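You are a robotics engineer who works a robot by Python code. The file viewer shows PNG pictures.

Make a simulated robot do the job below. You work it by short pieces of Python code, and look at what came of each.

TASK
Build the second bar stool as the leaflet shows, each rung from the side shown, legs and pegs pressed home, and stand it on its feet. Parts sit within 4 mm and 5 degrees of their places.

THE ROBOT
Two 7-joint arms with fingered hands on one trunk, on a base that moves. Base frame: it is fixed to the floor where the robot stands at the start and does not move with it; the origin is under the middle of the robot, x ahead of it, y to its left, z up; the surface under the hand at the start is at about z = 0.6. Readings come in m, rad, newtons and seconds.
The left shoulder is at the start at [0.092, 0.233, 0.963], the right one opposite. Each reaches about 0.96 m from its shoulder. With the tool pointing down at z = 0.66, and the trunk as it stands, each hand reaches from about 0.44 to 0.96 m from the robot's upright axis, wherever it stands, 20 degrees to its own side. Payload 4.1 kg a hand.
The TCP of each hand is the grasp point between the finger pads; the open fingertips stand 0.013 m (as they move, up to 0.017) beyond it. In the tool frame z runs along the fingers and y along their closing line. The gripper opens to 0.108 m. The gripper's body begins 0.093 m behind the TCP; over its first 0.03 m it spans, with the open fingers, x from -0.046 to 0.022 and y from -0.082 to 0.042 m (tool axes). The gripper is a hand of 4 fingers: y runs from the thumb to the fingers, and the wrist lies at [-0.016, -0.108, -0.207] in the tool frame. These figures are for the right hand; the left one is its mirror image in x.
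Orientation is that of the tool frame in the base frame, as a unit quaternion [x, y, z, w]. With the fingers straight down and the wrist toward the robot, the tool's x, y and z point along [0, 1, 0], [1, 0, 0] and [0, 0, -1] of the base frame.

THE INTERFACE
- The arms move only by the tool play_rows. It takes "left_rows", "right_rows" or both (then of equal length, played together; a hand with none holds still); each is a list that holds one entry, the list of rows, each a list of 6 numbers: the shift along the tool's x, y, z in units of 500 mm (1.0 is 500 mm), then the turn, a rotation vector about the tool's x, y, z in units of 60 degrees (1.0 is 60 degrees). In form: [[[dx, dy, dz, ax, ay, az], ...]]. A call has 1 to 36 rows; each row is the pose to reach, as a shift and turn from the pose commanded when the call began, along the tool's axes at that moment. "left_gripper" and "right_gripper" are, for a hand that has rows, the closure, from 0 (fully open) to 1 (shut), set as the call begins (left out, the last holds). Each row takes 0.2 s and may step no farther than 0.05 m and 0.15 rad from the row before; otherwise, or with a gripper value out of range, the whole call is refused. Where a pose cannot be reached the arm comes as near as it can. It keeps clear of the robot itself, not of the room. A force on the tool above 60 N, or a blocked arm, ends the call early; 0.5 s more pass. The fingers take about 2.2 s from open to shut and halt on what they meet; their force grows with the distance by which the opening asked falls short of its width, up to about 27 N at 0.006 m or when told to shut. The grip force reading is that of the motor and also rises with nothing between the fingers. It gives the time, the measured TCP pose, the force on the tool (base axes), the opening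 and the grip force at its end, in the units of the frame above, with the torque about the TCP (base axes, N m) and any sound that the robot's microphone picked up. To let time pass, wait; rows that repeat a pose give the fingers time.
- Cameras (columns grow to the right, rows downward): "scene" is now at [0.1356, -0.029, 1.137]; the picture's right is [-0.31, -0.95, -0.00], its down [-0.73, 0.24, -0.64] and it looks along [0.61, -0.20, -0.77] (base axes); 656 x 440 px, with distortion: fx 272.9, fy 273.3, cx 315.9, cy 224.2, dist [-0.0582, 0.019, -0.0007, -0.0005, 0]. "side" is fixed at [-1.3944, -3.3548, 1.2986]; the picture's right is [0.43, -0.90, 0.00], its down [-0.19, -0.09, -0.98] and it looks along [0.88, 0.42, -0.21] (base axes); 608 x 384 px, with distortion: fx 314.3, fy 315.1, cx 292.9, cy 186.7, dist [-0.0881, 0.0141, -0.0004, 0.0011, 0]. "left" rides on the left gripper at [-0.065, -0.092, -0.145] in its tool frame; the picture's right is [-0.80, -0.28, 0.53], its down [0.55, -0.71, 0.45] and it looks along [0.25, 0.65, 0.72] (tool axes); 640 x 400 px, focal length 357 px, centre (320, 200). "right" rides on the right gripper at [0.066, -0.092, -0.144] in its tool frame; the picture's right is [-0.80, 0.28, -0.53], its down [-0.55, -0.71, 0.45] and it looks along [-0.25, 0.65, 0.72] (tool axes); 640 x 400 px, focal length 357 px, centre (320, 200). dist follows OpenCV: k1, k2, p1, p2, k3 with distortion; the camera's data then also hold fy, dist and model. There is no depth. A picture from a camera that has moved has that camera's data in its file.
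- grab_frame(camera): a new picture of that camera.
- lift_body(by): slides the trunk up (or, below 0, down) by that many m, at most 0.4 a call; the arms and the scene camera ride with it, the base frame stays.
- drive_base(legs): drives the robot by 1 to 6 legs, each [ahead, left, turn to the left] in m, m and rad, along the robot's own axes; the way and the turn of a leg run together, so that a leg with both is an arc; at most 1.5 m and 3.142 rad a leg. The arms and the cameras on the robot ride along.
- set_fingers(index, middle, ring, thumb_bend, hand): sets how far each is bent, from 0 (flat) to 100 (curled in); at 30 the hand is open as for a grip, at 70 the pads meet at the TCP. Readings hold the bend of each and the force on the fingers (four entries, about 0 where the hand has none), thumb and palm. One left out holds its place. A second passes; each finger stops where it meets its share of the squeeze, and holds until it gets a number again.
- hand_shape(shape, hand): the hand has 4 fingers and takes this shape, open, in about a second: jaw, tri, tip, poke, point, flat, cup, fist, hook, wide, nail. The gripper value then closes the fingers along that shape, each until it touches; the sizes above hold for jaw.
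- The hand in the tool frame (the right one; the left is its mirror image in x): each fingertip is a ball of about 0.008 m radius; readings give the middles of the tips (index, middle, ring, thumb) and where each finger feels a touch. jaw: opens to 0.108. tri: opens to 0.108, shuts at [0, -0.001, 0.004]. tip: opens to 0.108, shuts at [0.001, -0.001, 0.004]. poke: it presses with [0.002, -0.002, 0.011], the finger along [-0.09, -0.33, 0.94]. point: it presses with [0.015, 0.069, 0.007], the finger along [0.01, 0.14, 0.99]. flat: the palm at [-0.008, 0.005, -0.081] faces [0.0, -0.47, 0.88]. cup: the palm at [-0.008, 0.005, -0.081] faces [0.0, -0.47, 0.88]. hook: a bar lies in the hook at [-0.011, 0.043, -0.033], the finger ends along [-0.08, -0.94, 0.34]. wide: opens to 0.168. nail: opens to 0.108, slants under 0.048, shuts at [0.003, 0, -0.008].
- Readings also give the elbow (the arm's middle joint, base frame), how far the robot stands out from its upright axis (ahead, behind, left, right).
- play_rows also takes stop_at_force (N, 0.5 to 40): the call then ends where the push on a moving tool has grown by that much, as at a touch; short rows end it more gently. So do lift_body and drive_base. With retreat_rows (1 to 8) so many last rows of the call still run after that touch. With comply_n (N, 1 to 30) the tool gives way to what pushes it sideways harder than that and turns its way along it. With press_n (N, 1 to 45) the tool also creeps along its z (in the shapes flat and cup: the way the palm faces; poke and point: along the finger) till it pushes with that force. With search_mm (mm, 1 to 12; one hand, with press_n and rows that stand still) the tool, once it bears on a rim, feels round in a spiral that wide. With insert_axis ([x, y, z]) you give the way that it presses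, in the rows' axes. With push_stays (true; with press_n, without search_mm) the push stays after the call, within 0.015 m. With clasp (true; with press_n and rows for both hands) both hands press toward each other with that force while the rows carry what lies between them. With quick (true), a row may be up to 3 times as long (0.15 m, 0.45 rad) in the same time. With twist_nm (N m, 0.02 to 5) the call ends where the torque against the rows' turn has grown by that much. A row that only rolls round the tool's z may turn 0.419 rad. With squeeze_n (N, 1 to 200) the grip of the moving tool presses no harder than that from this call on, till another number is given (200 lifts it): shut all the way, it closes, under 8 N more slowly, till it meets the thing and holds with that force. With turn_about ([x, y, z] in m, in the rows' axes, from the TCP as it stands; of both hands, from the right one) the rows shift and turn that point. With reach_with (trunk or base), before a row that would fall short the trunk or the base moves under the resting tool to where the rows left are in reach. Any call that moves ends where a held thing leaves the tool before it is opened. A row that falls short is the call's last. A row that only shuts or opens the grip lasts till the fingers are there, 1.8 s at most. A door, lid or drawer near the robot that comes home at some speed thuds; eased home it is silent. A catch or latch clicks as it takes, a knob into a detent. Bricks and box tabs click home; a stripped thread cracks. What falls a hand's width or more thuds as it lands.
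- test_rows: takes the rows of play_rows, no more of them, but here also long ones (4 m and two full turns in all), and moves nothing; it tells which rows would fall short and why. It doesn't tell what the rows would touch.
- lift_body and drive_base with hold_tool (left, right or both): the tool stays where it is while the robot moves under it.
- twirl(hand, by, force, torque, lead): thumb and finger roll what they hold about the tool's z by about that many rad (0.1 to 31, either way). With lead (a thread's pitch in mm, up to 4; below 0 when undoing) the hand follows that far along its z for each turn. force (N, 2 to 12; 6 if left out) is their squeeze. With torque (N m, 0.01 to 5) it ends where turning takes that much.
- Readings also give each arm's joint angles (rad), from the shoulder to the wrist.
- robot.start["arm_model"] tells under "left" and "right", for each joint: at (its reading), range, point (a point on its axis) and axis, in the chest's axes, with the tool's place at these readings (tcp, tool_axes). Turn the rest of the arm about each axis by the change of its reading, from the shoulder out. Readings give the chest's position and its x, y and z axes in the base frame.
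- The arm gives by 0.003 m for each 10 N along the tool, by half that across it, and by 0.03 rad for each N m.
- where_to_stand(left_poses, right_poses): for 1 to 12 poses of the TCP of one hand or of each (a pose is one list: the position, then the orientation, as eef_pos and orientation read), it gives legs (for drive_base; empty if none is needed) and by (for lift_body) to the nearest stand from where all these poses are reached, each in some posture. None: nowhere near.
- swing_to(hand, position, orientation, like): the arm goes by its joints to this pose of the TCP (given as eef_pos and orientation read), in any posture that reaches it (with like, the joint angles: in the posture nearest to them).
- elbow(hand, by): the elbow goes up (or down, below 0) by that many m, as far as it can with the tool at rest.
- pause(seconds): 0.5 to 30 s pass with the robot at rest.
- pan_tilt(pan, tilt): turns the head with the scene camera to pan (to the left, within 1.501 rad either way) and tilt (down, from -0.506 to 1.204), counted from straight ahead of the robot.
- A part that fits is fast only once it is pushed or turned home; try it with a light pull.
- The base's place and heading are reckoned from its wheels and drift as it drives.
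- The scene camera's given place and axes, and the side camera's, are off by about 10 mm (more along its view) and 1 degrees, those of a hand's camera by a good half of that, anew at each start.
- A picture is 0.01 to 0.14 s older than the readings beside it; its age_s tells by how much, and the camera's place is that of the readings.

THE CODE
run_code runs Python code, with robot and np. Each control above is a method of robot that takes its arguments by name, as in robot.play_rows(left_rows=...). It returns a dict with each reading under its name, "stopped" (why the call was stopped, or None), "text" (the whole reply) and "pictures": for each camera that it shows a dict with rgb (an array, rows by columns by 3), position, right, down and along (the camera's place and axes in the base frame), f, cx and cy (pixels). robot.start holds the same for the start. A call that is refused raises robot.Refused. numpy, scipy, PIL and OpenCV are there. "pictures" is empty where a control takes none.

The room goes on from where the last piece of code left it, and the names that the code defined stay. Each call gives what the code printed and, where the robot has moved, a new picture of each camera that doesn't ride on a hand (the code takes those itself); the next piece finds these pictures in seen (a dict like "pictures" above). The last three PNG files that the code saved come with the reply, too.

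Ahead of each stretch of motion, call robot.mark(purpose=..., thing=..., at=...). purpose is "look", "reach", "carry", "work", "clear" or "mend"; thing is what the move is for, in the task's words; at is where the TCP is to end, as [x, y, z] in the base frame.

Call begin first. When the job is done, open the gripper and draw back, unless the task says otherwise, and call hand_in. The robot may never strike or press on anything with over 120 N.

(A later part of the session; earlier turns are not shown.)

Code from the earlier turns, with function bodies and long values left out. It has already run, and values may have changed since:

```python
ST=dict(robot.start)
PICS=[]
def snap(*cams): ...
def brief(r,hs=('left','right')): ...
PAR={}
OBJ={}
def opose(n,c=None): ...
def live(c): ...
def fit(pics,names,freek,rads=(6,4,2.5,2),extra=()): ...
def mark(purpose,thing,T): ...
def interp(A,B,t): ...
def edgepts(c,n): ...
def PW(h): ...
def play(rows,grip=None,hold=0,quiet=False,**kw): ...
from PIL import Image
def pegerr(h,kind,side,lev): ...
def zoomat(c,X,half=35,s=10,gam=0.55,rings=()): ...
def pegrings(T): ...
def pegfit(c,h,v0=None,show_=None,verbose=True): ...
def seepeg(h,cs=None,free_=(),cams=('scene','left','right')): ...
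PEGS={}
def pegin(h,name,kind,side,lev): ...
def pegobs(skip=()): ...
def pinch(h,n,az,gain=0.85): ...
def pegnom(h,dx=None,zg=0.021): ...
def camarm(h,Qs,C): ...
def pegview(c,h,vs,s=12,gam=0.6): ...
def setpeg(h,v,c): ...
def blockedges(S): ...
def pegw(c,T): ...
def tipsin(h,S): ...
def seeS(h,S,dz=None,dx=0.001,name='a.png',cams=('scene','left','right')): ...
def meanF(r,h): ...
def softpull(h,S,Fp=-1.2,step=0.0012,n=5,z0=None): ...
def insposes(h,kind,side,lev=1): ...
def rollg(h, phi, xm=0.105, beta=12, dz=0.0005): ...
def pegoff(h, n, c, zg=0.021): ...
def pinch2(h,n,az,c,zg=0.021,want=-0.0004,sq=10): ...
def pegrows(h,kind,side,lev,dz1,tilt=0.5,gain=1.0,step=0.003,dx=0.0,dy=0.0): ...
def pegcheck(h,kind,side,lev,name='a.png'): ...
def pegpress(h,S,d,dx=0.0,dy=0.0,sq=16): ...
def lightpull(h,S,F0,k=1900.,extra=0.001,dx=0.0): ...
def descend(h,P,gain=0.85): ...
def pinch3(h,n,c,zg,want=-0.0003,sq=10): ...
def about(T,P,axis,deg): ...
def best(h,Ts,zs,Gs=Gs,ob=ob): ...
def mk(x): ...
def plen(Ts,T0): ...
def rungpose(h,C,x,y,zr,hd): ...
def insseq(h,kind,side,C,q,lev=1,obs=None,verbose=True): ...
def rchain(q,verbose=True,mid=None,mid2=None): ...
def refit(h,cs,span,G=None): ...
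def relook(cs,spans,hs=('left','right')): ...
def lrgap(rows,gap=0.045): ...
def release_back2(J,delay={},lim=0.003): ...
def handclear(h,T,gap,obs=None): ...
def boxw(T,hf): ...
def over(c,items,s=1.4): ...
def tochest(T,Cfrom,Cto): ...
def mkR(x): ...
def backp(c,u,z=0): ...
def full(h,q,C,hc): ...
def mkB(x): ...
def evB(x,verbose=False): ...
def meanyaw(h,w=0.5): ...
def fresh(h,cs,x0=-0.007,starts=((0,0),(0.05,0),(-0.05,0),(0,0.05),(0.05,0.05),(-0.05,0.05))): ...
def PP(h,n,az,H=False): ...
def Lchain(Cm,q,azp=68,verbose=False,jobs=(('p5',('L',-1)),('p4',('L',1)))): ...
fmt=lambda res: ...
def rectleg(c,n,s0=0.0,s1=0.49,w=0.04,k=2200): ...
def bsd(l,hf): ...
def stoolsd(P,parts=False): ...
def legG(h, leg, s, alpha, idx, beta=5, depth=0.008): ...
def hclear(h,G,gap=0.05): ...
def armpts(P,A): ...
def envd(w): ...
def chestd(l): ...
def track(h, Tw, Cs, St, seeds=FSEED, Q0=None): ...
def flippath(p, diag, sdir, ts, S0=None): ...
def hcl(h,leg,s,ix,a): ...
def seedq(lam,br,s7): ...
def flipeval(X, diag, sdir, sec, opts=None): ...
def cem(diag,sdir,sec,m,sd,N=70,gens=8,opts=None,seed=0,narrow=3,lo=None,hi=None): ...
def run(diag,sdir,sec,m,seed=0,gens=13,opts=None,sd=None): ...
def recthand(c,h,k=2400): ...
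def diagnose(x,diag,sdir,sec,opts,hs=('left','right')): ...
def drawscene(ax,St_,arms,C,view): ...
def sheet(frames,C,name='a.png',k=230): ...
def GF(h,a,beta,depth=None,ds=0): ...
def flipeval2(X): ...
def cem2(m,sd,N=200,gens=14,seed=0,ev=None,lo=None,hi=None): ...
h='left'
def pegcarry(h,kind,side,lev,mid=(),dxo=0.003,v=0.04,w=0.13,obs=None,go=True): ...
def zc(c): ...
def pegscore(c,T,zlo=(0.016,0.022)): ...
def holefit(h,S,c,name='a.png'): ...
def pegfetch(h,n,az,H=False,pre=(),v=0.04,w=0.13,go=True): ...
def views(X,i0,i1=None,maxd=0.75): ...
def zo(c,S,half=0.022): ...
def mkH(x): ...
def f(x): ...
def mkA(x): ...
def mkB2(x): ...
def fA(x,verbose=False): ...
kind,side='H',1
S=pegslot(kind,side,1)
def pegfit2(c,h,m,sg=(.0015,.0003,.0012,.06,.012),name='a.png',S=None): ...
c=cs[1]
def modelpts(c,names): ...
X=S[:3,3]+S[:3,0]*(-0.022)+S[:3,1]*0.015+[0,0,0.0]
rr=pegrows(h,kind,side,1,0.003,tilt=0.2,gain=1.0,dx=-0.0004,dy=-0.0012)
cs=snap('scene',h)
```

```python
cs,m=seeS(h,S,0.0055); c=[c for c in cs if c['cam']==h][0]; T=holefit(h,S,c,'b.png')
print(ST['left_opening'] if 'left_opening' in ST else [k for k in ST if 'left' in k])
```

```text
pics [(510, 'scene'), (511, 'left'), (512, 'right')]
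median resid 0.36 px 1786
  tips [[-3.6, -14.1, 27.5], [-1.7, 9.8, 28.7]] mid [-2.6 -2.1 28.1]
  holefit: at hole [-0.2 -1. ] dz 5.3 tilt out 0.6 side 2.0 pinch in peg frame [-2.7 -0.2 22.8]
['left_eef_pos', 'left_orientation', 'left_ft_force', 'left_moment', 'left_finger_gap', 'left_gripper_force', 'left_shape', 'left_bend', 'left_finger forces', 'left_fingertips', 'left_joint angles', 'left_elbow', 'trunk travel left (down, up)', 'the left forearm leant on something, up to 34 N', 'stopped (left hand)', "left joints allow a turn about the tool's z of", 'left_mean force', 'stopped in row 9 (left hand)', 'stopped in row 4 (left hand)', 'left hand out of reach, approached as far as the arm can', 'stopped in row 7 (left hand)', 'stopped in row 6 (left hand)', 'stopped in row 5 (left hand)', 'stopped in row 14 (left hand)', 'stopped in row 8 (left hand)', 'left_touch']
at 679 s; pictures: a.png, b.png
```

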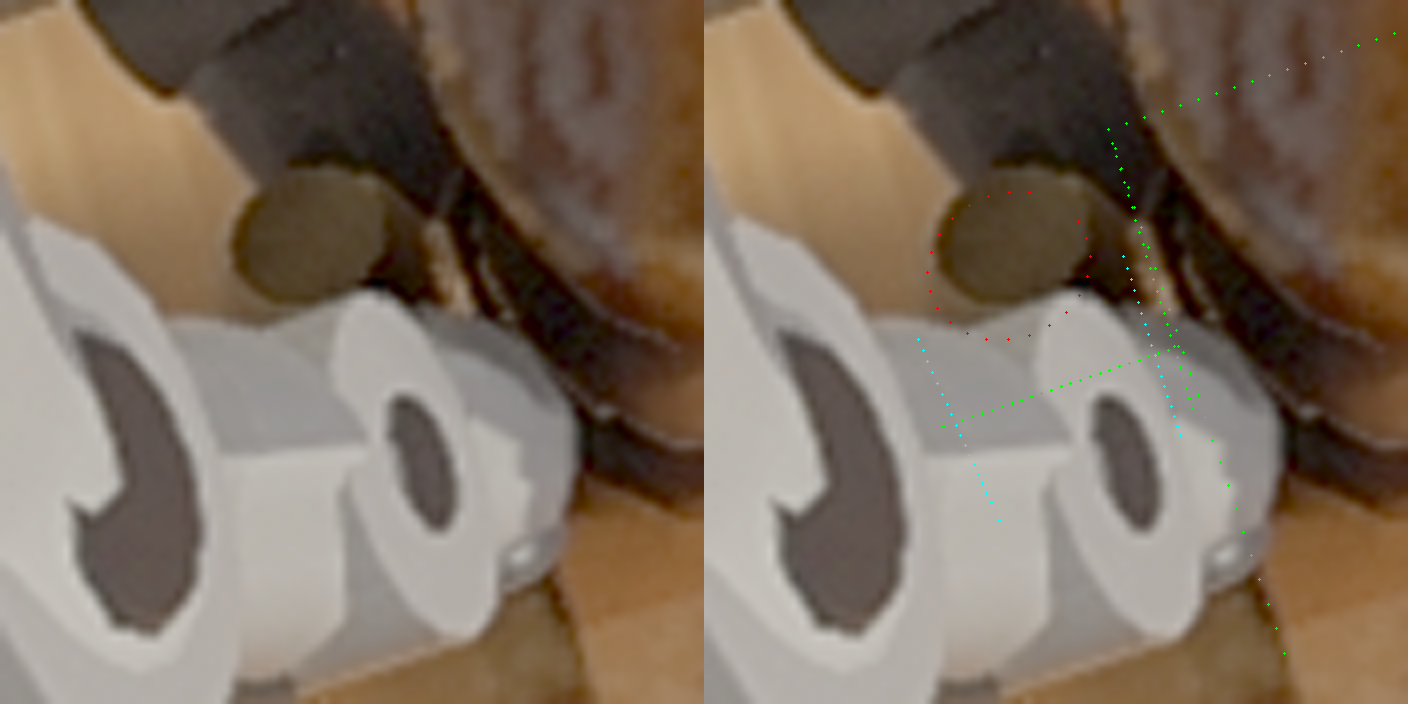

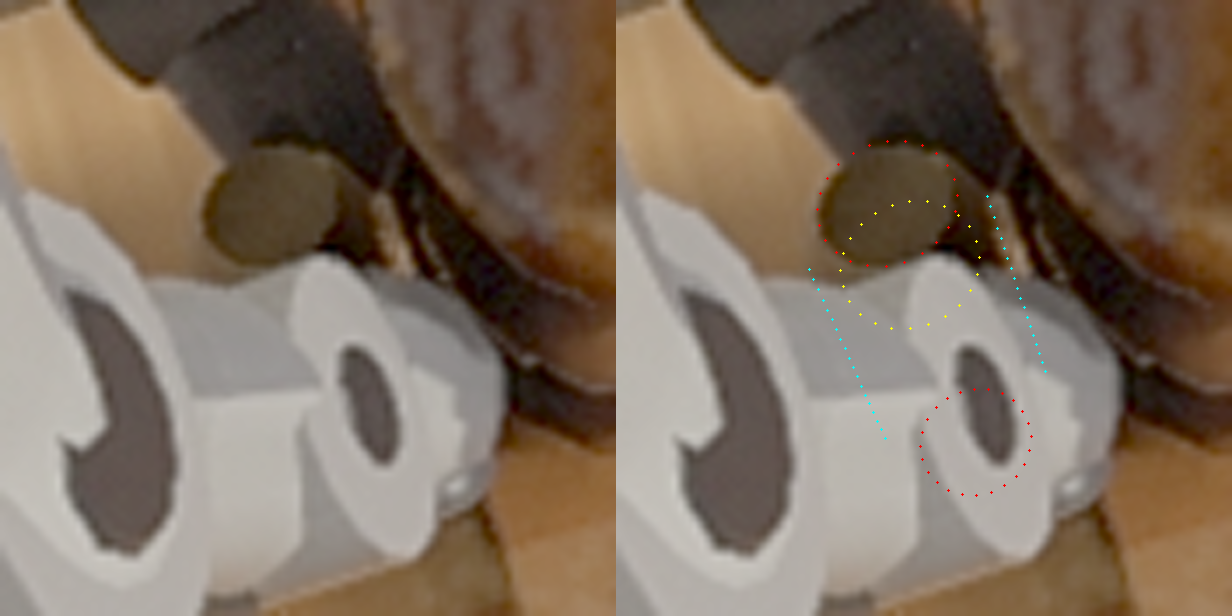

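```python
T0=PW(h); T1=T0.copy(); T1[:3,3]+=S[:3,:3]@np.array([0.0030,0.0008,0.0012])
mark('mend','peg: centre the pinch',T1)
r=play({h:[T0,T0,interp(T0,T1,0.5),T1]},{h:0.8},hold=1)
cs,m=seeS(h,S,0.0055); c=[c for c in cs if c['cam']==h][0]
```

```text
t 681.8 stopped: None base [-0.0479, -0.6305, -0.729] chest z 1.417
  left [0.5797, -0.8052, 1.0369] F [0.7, 0.3, 0.8] M [-0.03, 0.01, -0.02] gap 0.0222 grip 0.1 ff [0.1, 0.1, 0.1, 0.1, 0.0, 0.0] q [1.023, 1.136, -1.292, 1.496, 2.279, -0.948, -0.747]
  err left [ 0.   2.  -1.8  1.1  2.8 10.1]
[]
pics [(513, 'scene'), (514, 'left'), (515, 'right')]
median resid 0.41 px 1783
  tips [[0.2, -23.5, 27.4], [1.7, 15.7, 29.3]] mid [ 0.9 -3.9 28.3]
at 682 s; pictures: scene, side, a.png
```

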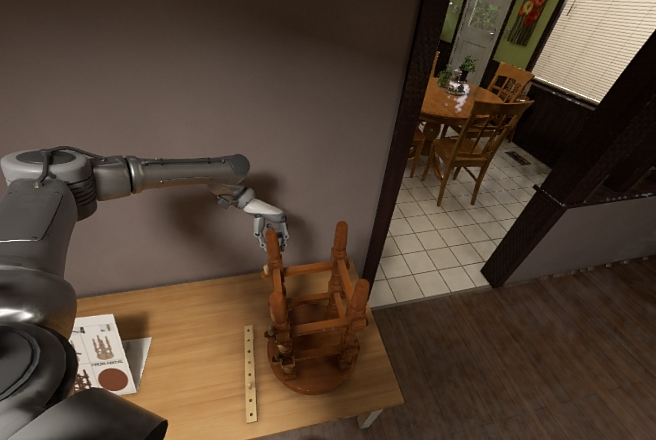

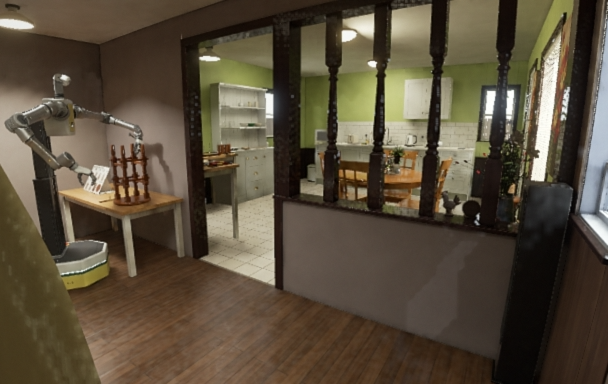

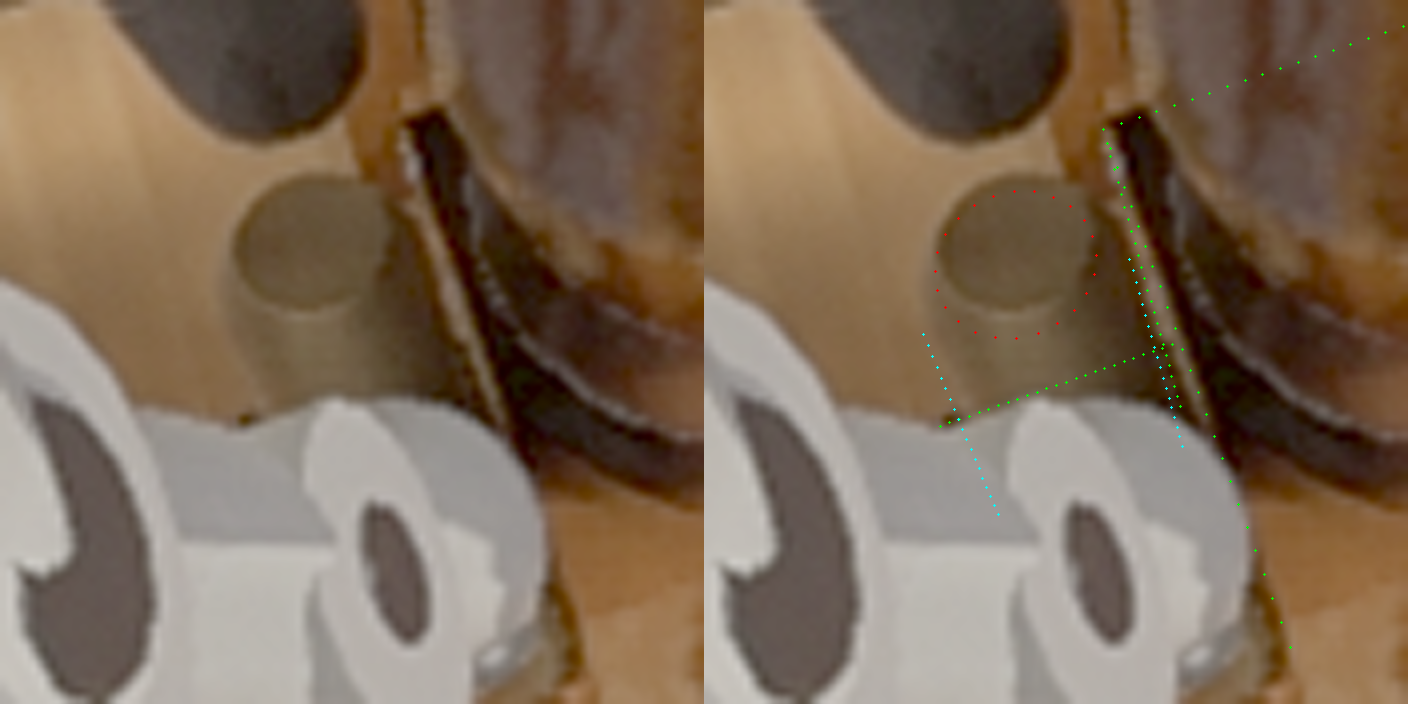

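```python
T0=PW(h); T1=T0.copy(); T1[:3,3]+=S[:3,:3]@np.array([-0.0002,0.0018,0.0010])
mark('reach','peg',T1)
r=play({h:[interp(T0,T1,0.6),T1]},{h:1.0},hold=3,squeeze_n=10)
cs,m=seeS(h,S,0.0055); c=[c for c in cs if c['cam']==h][0]; T=holefit(h,S,c,'b.png')
```

```text
t 683.3 stopped: None base [-0.0479, -0.6304, -0.729] chest z 1.417
  left [0.5808, -0.8041, 1.0374] F [0.4, 0.0, -0.1] M [-0.05, -0.05, 0.0] gap 0.012 grip 9.6 ff [7.8, 0.1, 0.0, 0.0, 7.9, 0.0] q [1.023, 1.141, -1.29, 1.497, 2.281, -0.949, -0.749]
  err left [-0.9  1.5 -0.8  1.6  3.7  0.1]
['left_mean force: [-0.16, -0.27, -0.03]', 'right_mean force: [0.21, -0.3, 0.03]']
pics [(516, 'scene'), (517, 'left'), (518, 'right')]
median resid 0.42 px 1766
  tips [[0.4, -13.5, 29.8], [2.4, 11.4, 30.4]] mid [ 1.4 -1.  30.1]
  holefit: at hole [-0.2 -0.3] dz 6.6 tilt out 2.6 side 0.9 pinch in peg frame [ 0.2 -0.3 23.6]
at 683 s; pictures: scene, side, a.png, b.png
```

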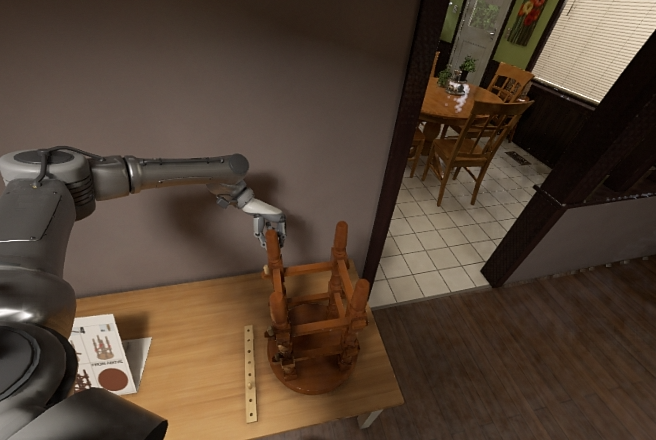

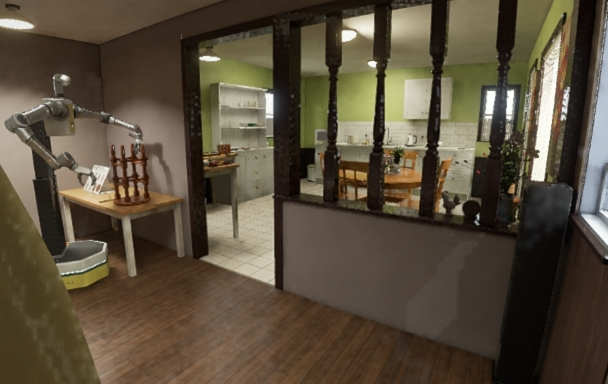

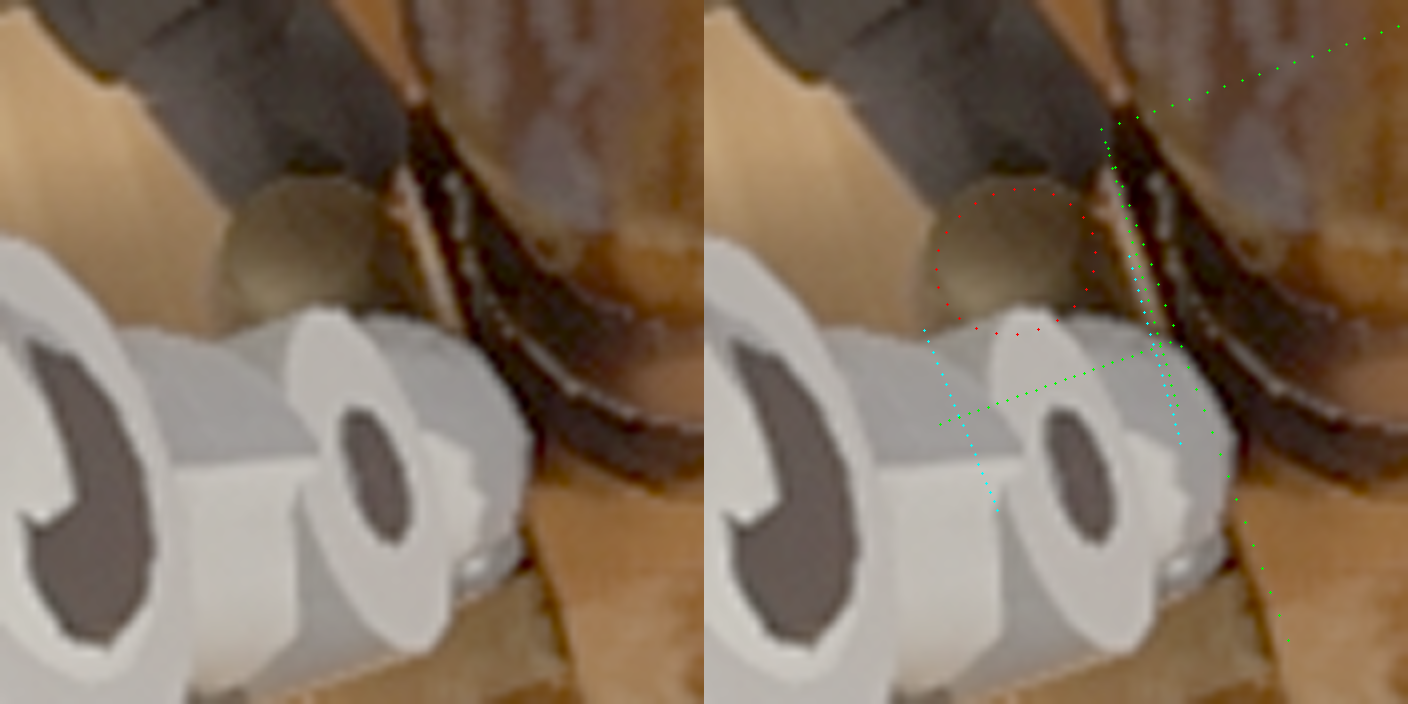

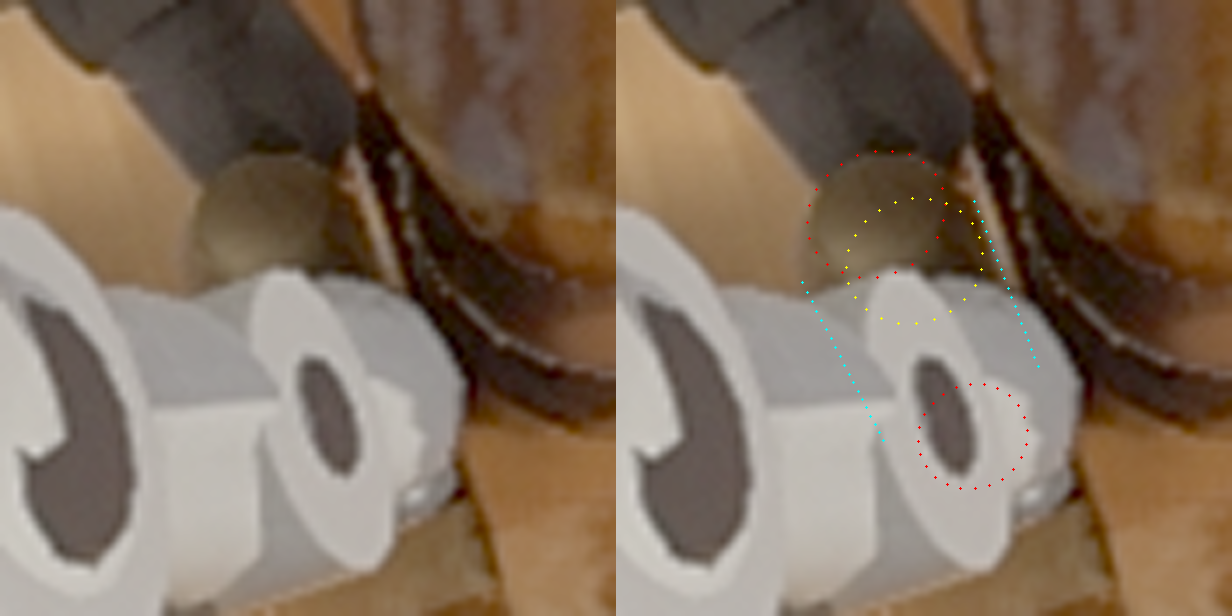

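```python
r,F=pegpress(h,S,0.0125,dx=-0.0005)
cs,m=seeS(h,S,0.0); c=[c for c in cs if c['cam']==h][0]; T=holefit(h,S,c,'b.png')
```

```text
t 685.6 stopped: None base [-0.048, -0.6304, -0.729] chest z 1.4183
  left [0.58, -0.8053, 1.0289] F [0.4, 0.9, 8.1] M [0.04, 0.02, 0.05] gap 0.0119 grip 15.7 ff [15.9, 0.0, 0.1, 0.1, 16.6, 0.0] q [1.009, 1.126, -1.285, 1.48, 2.276, -0.948, -0.759]
  err left [-0.5  2.4 -4.6  4.3  5.4 -2.9]
['left_mean force: [1.87, -0.56, 8.24]', 'right_mean force: [-0.34, -0.19, -0.05]', 'heard: snap']
  F in peg frame [ 1.9 -0.1  8.2]
pics [(519, 'scene'), (520, 'left'), (521, 'right')]
median resid 0.39 px 1736
  tips [[-2.7, -13.9, 22.6], [0.4, 9.8, 24.5]] mid [-1.1 -2.  23.6]
  holefit: at hole [ 0.3 -0.5] dz -0.0 tilt out 2.4 side 2.8 pinch in peg frame [-2.4 -0.4 23.6]
at 686 s; pictures: scene, side, a.png, b.png
```

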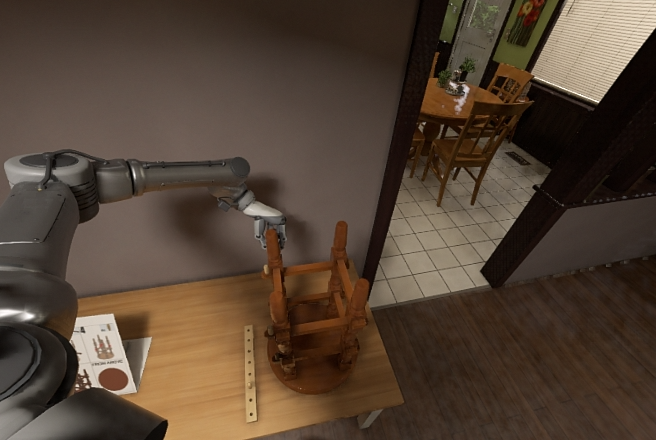

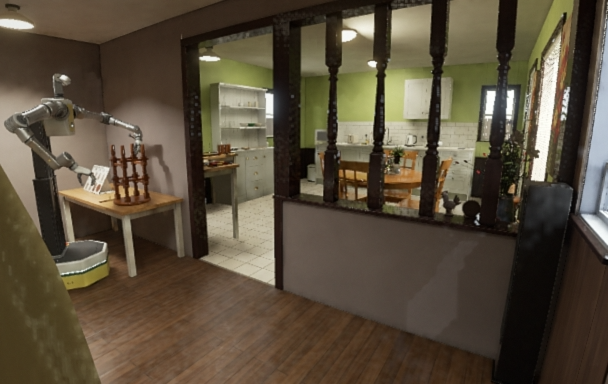

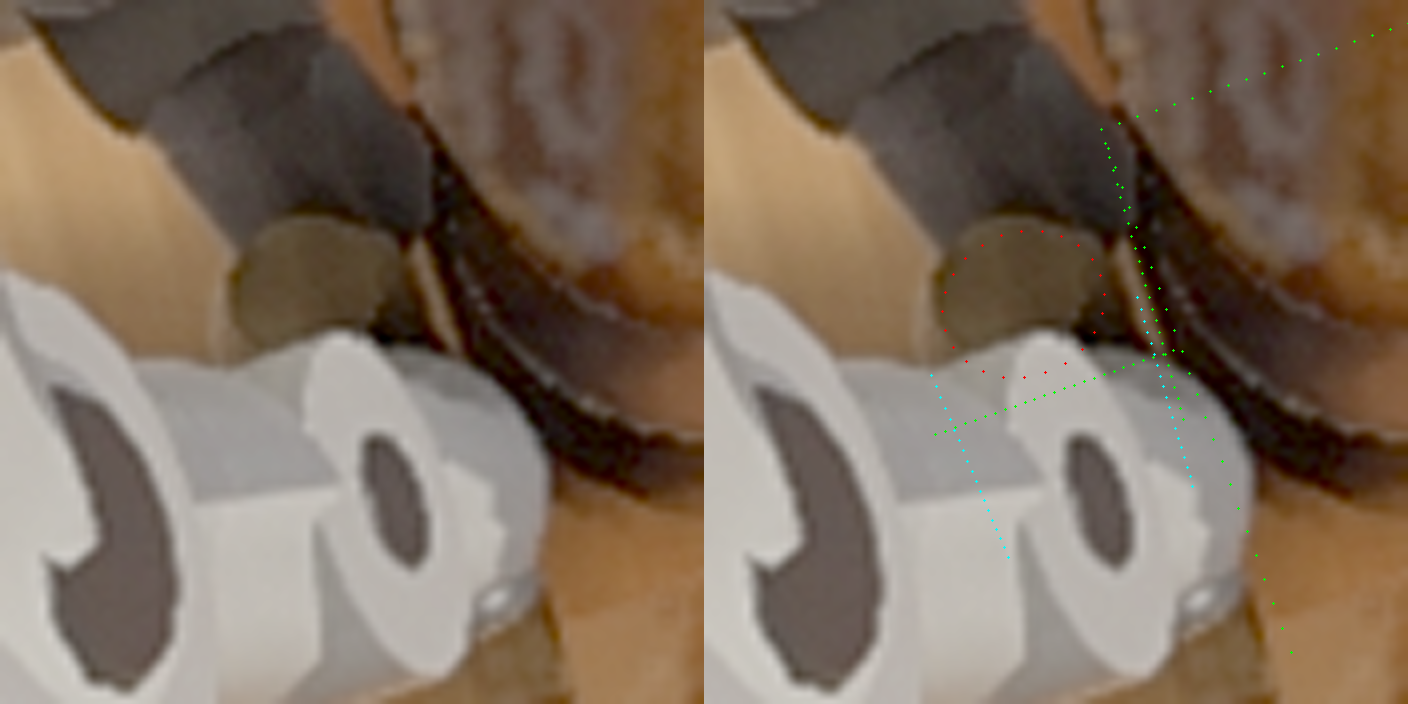

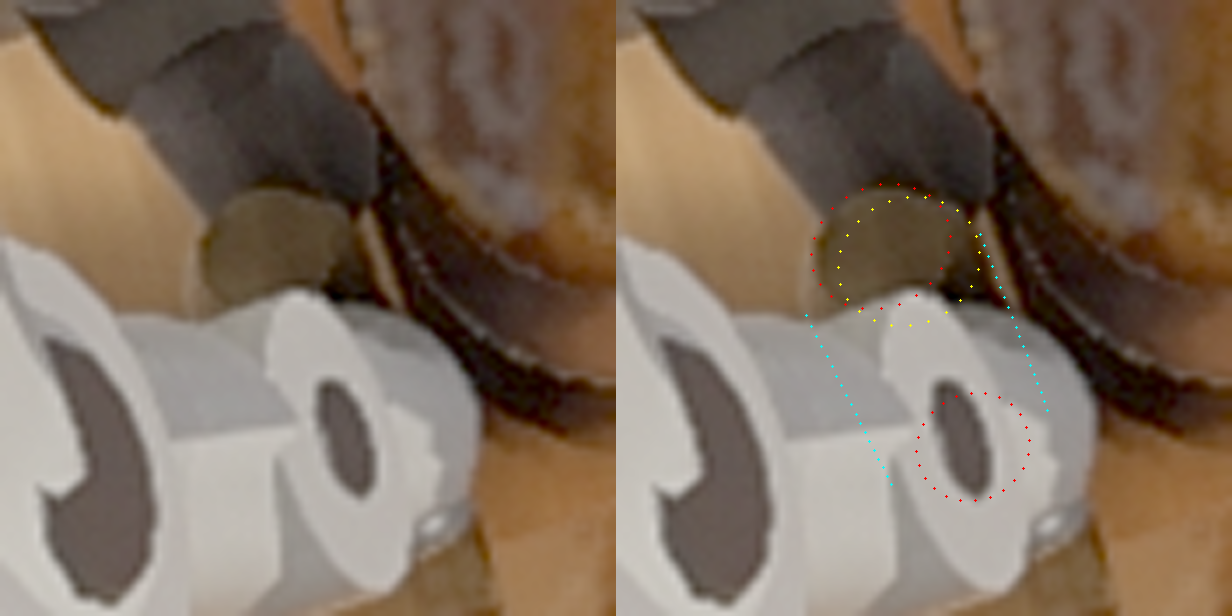

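```python
F2=lightpull(h,S,F[2],k=2000.,extra=0.0015,dx=0.001)
cs,m=seeS(h,S,0.0); c=[c for c in cs if c['cam']==h][0]; T=holefit(h,S,c,'b.png')
```

```text
pull: F [-2.12  0.    0.21] []
pics [(522, 'scene'), (523, 'left'), (524, 'right')]
median resid 0.35 px 1862
  tips [[-0.5, -11.6, 23.2], [0.6, 12.2, 25.7]] mid [ 0.   0.3 24.4]
  holefit: at hole [0.4 0.2] dz 2.9 tilt out 1.1 side -1.4 pinch in peg frame [-0.8 -0.5 21.5]
at 687 s; pictures: scene, side, a.png, b.png
```

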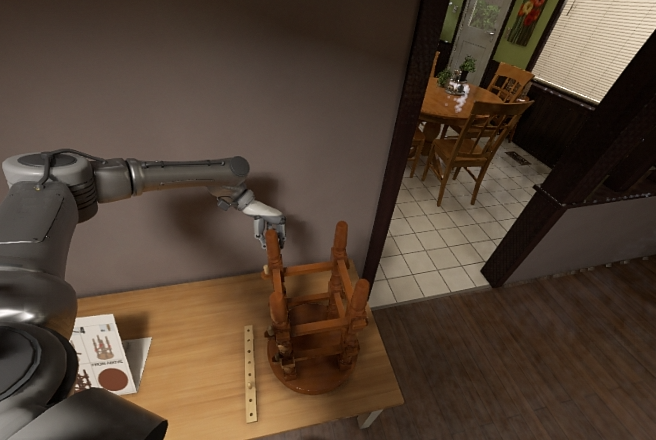

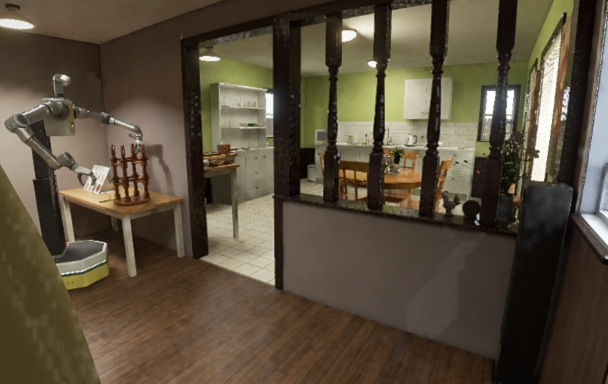

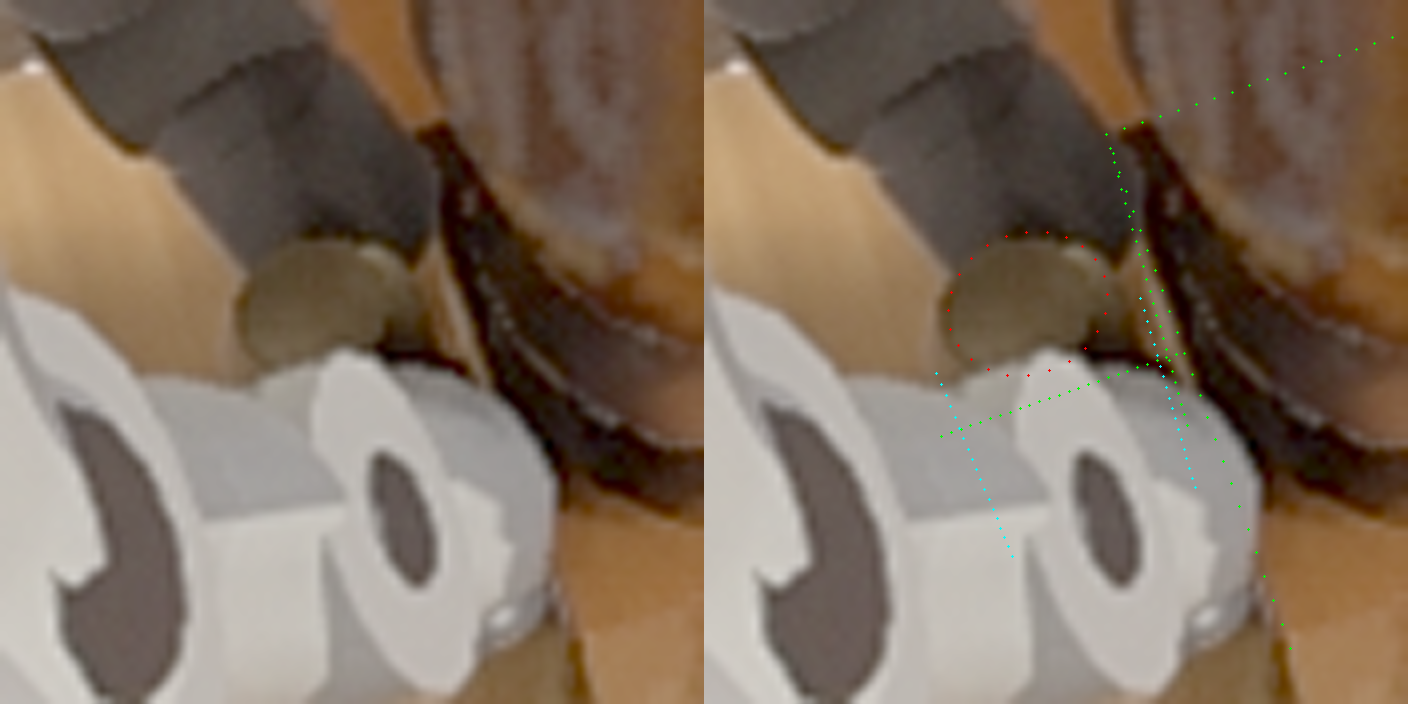

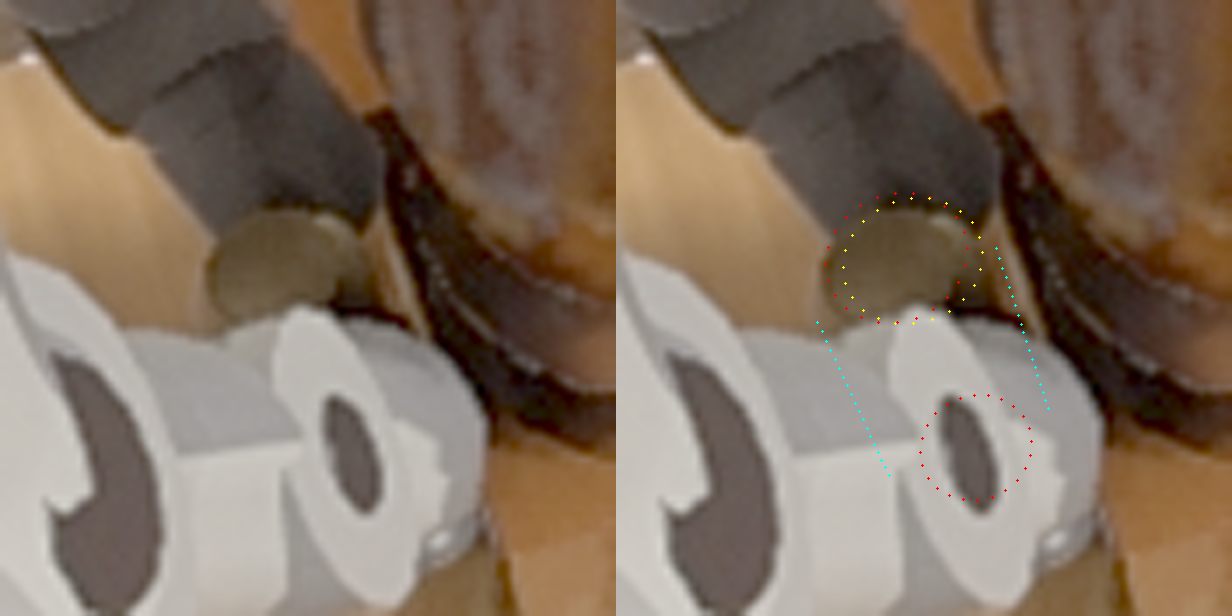

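```python
F3=lightpull(h,S,0.0,k=2000.,extra=0.0014,dx=0.0)
cs,m=seeS(h,S,0.0)
```

```text
pull: F [-2.02  0.34 -0.02] []
pics [(525, 'scene'), (526, 'left'), (527, 'right')]
median resid 0.42 px 1825
  tips [[-0.4, -12.7, 24.1], [0.7, 11.1, 26.7]] mid [ 0.1 -0.8 25.4]
at 688 s; pictures: scene, side, a.png
```

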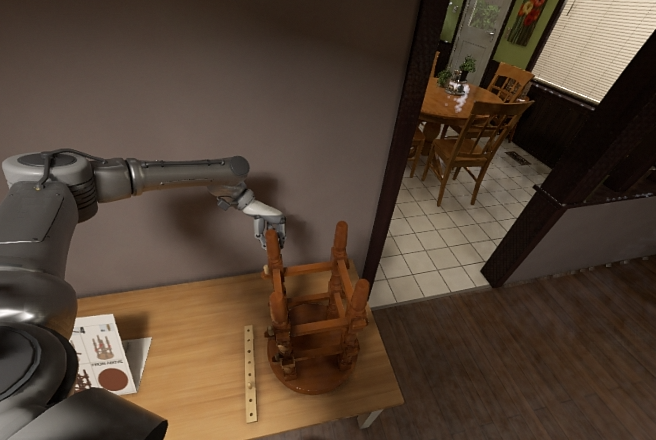

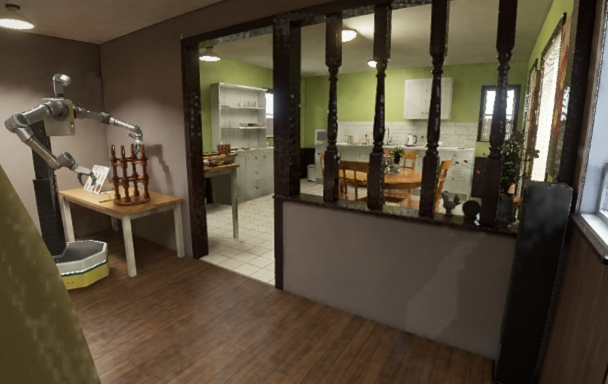

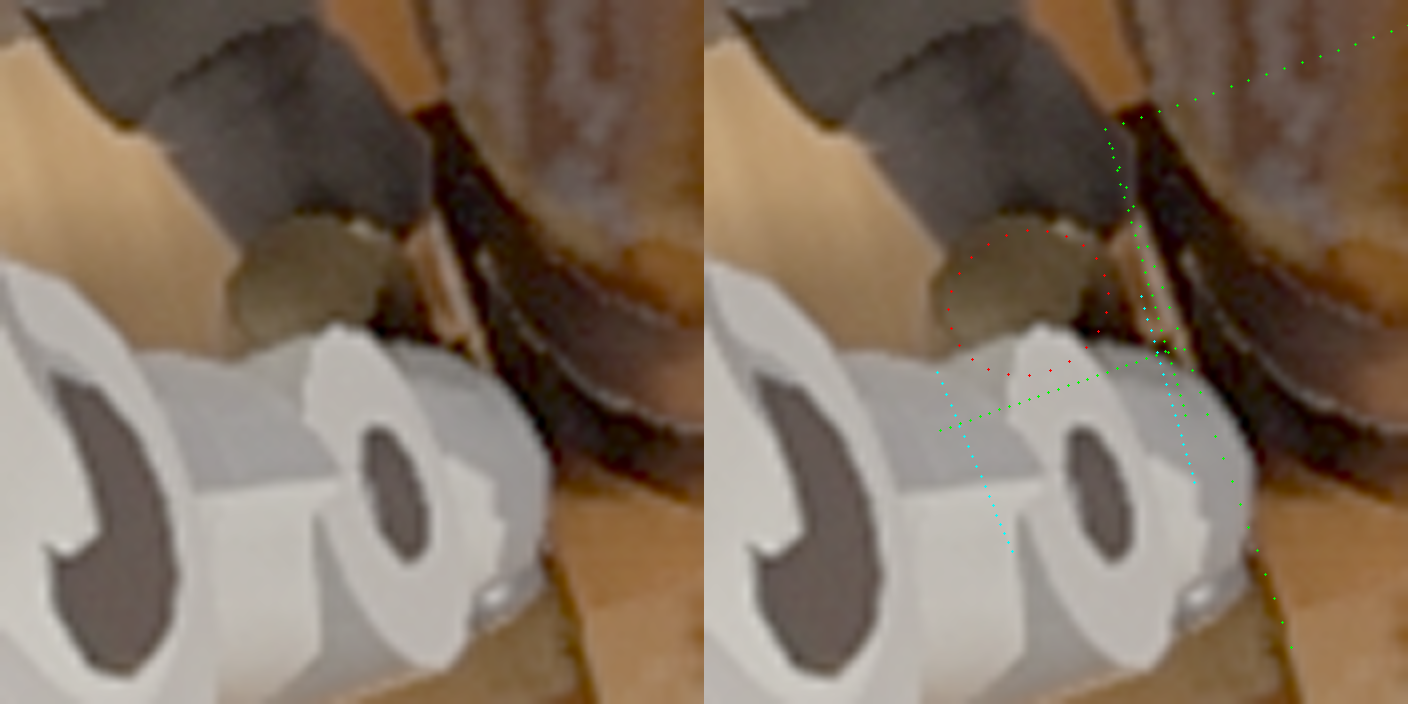

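```python
F3=lightpull(h,S,0.0,k=2000.,extra=0.0013,dx=-0.0008)
cs,m=seeS(h,S,0.0)
```

```text
pull: F [ 0.34 -0.9   0.23] []
pics [(528, 'scene'), (529, 'left'), (530, 'right')]
median resid 0.51 px 1809
  tips [[-7.1, -10.7, 29.2], [3.2, 6.9, 26.4]] mid [-1.9 -1.9 27.8]
at 690 s; pictures: scene, side, a.png
```

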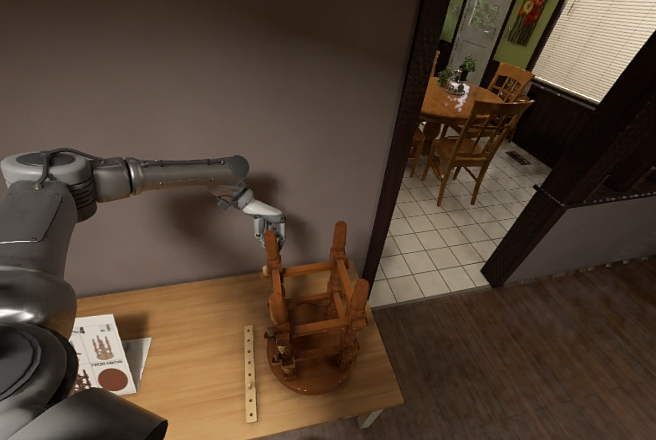

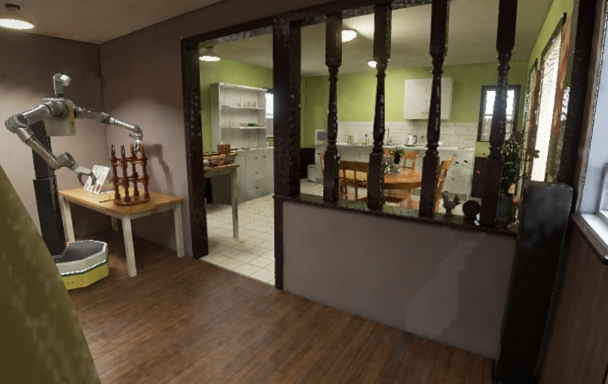

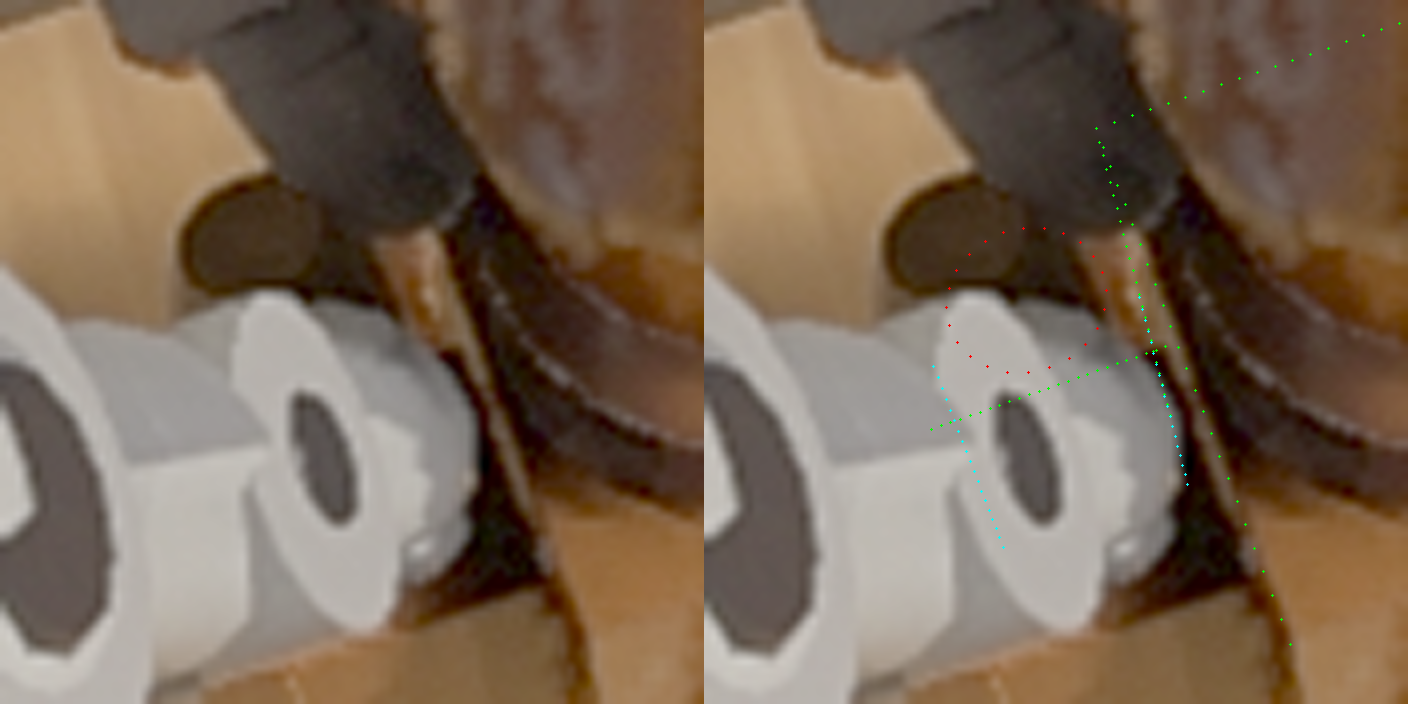

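```python
T0=PW(h); mark('mend','peg came free: grip anew',T0)
r=play({h:[T0,T0,T0]},{h:0.8},hold=0); print(r['text'][-600:])
cs,m=seeS(h,S,0.0); c=[c for c in cs if c['cam']==h][0]
print(ST.get('heard'))
```

```text
t 691.9 stopped: None base [-0.0479, -0.6305, -0.729] chest z 1.417
  left [0.5826, -0.8038, 1.0328] F [0.2, -0.3, -0.2] M [-0.01, -0.01, -0.01] gap 0.0205 grip 0.1 ff [0.0, 0.0, 0.0, 0.0, 0.1, 0.1] q [1.012, 1.133, -1.281, 1.487, 2.271, -0.946, -0.745]
  err left [  0.8  -0.4  -1.   -0.   -0.  -10.9]
['left_mean force: [-2.72, 1.6, 2.6]', 'right_mean force: [0.04, -0.2, -0.16]']
s: [[0.0085, 0.0294, 0.0037], [-0.01, 0.0297, 0.0033], [-0.0276, 0.0312, -0.0002], [-0.0039, -0.0315, 0.0029]]
right_joint angles: [-0.77, 1.218, -0.351, 1.862, -0.25, 0.096, 1.515]
right_elbow: [-0.5024, -0.9989, 1.3246]
left joints allow a turn about the tool's z of: [1.222, -0.524]
trunk travel left (down, up): [-0.925, 0.015]
robot x, y, heading: [-0.0479, -0.6305, -0.729]
stands out: [0.677, 0.289, 0.601, 0.655]
chest position: [-0.0462, -0.6307, 1.417]
chest axes: [[0.7447, -0.6674, -0.0024], [0.6674, 0.7447, 0.0004], [0.0015, -0.0019, 1.0]]
head pan, tilt: [0.302, 0.752]
stops so far: 1
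pics [(531, 'scene'), (532, 'left'), (533, 'right')]
median resid 0.42 px 1819
  tips [[2.2, -25.1, 23.1], [4.4, 14.4, 25.3]] mid [ 3.3 -5.4 24.2]
snap
at 692 s; pictures: scene, side, a.png
```

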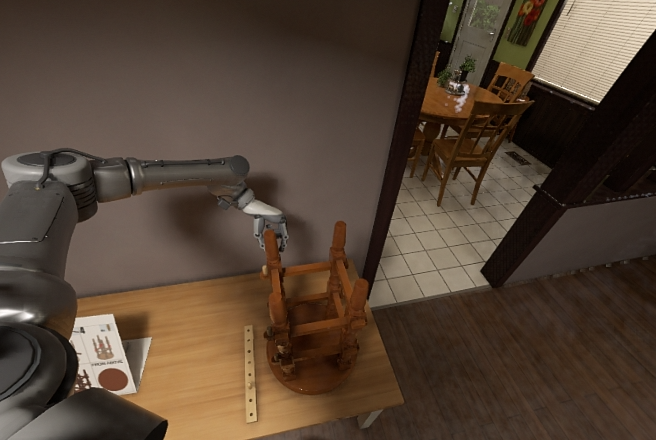

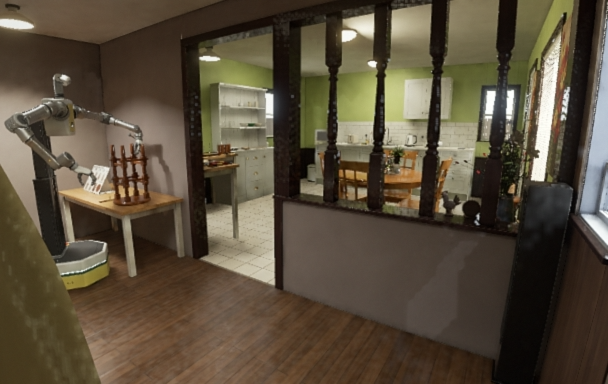

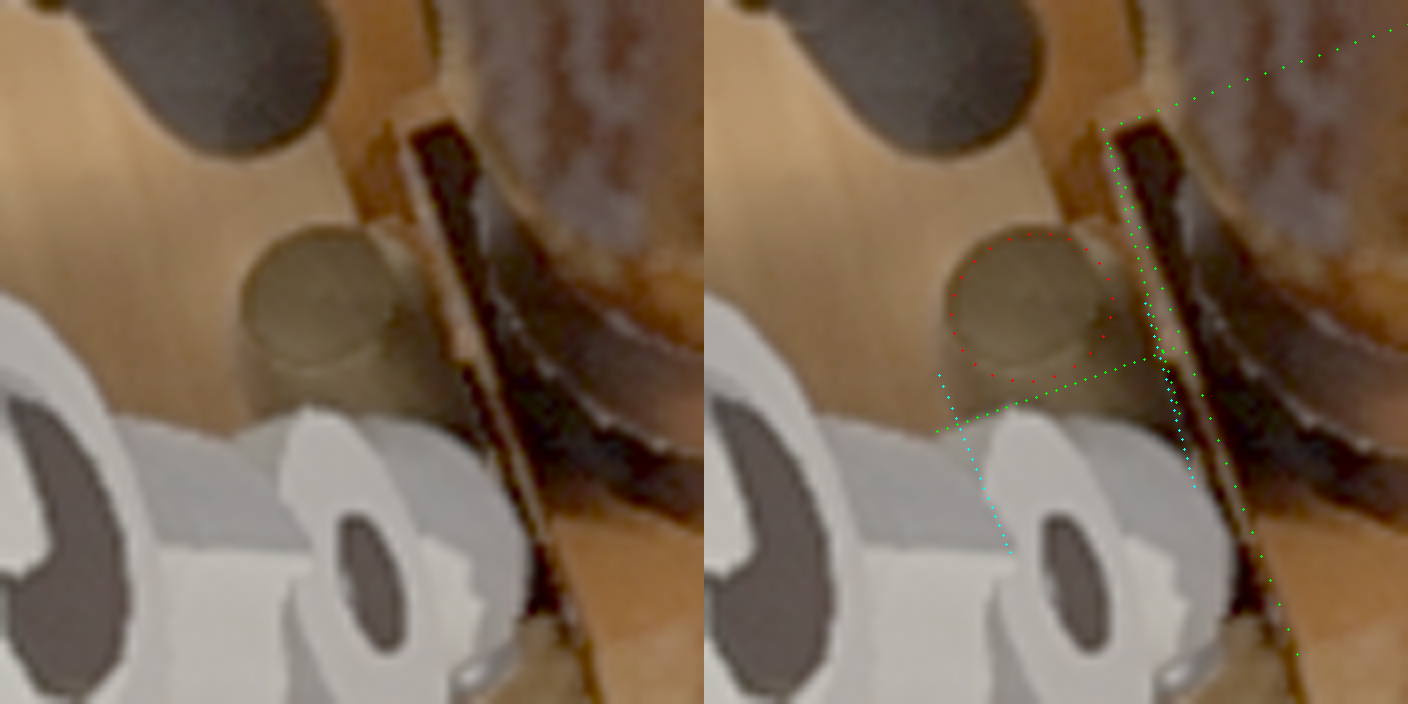

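```python
last=None
for i,c in enumerate(PICS):
    st=c.get('st')
    if st is None: continue
    k=(st.get('heard'))
    if k!=last: print(i,round(st['time'],1),k); last=k
print(PEGS)
print({n:(OBJ[n].get('p0'),OBJ[n].get('p1')) for n in OBJ if n.startswith('P') or n.startswith('h_p')})
```

```text
30 51.1 snap
272 377.8 pop
290 391.0 snap
311 401.8 pop
317 404.9 snap
{'PL-0': ('L', -1, 0), 'PH-0': ('H', -1, 0), 'PL+0': ('L', 1, 0), 'PH+0': ('H', 1, 0), 'PL-1': ('L', -1, 1), 'PL+1': ('L', 1, 1)}
{'h_p1': (209, 209), 'h_p1.209': (209, 212), 'h_p1.212': (212, 215), 'h_p1.a': (215, 215), 'h_p1.218': (218, 218), 'h_p1.221': (221, 221), 'h_p1.224': (224, 224), 'h_p1.227': (227, 227), 'PL-0': (227, 1000000000), 'h_p0': (232, 233), 'h_p0.236': (236, 236), 'h_p0.b': (236, 236), 'h_p0.c': (236, 236), 'h_p0.239': (239, 239), 'PH-0': (331, 1000000000), 'h_p7': (334, 334), 'h_p7.337': (337, 337), 'h_p7.340': (340, 340), 'h_p7.343': (343, 343), 'h_p7.346': (346, 346), 'PL+0': (346, 1000000000), 'h_p6': (353, 353), 'h_p6.356': (356, 356), 'h_p6.359': (359, 359), 'h_p6.362': (362, 362), 'h_p6.365': (365, 365), 'h_p6.368': (368, 368), 'PH+0': (368, 1000000000), 'h_p5': (461, 461), 'h_p5.464': (464, 464), 'PL-1': (481, 1000000000), 'h_p4': (488, 488), 'h_p4.491': (491, 491), 'PL+1': (497, 1000000000), 'h_p3': (503, 503), 'h_p3.505': (505, 505)}
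at 692 s; pictures: none, as the robot has not moved
```

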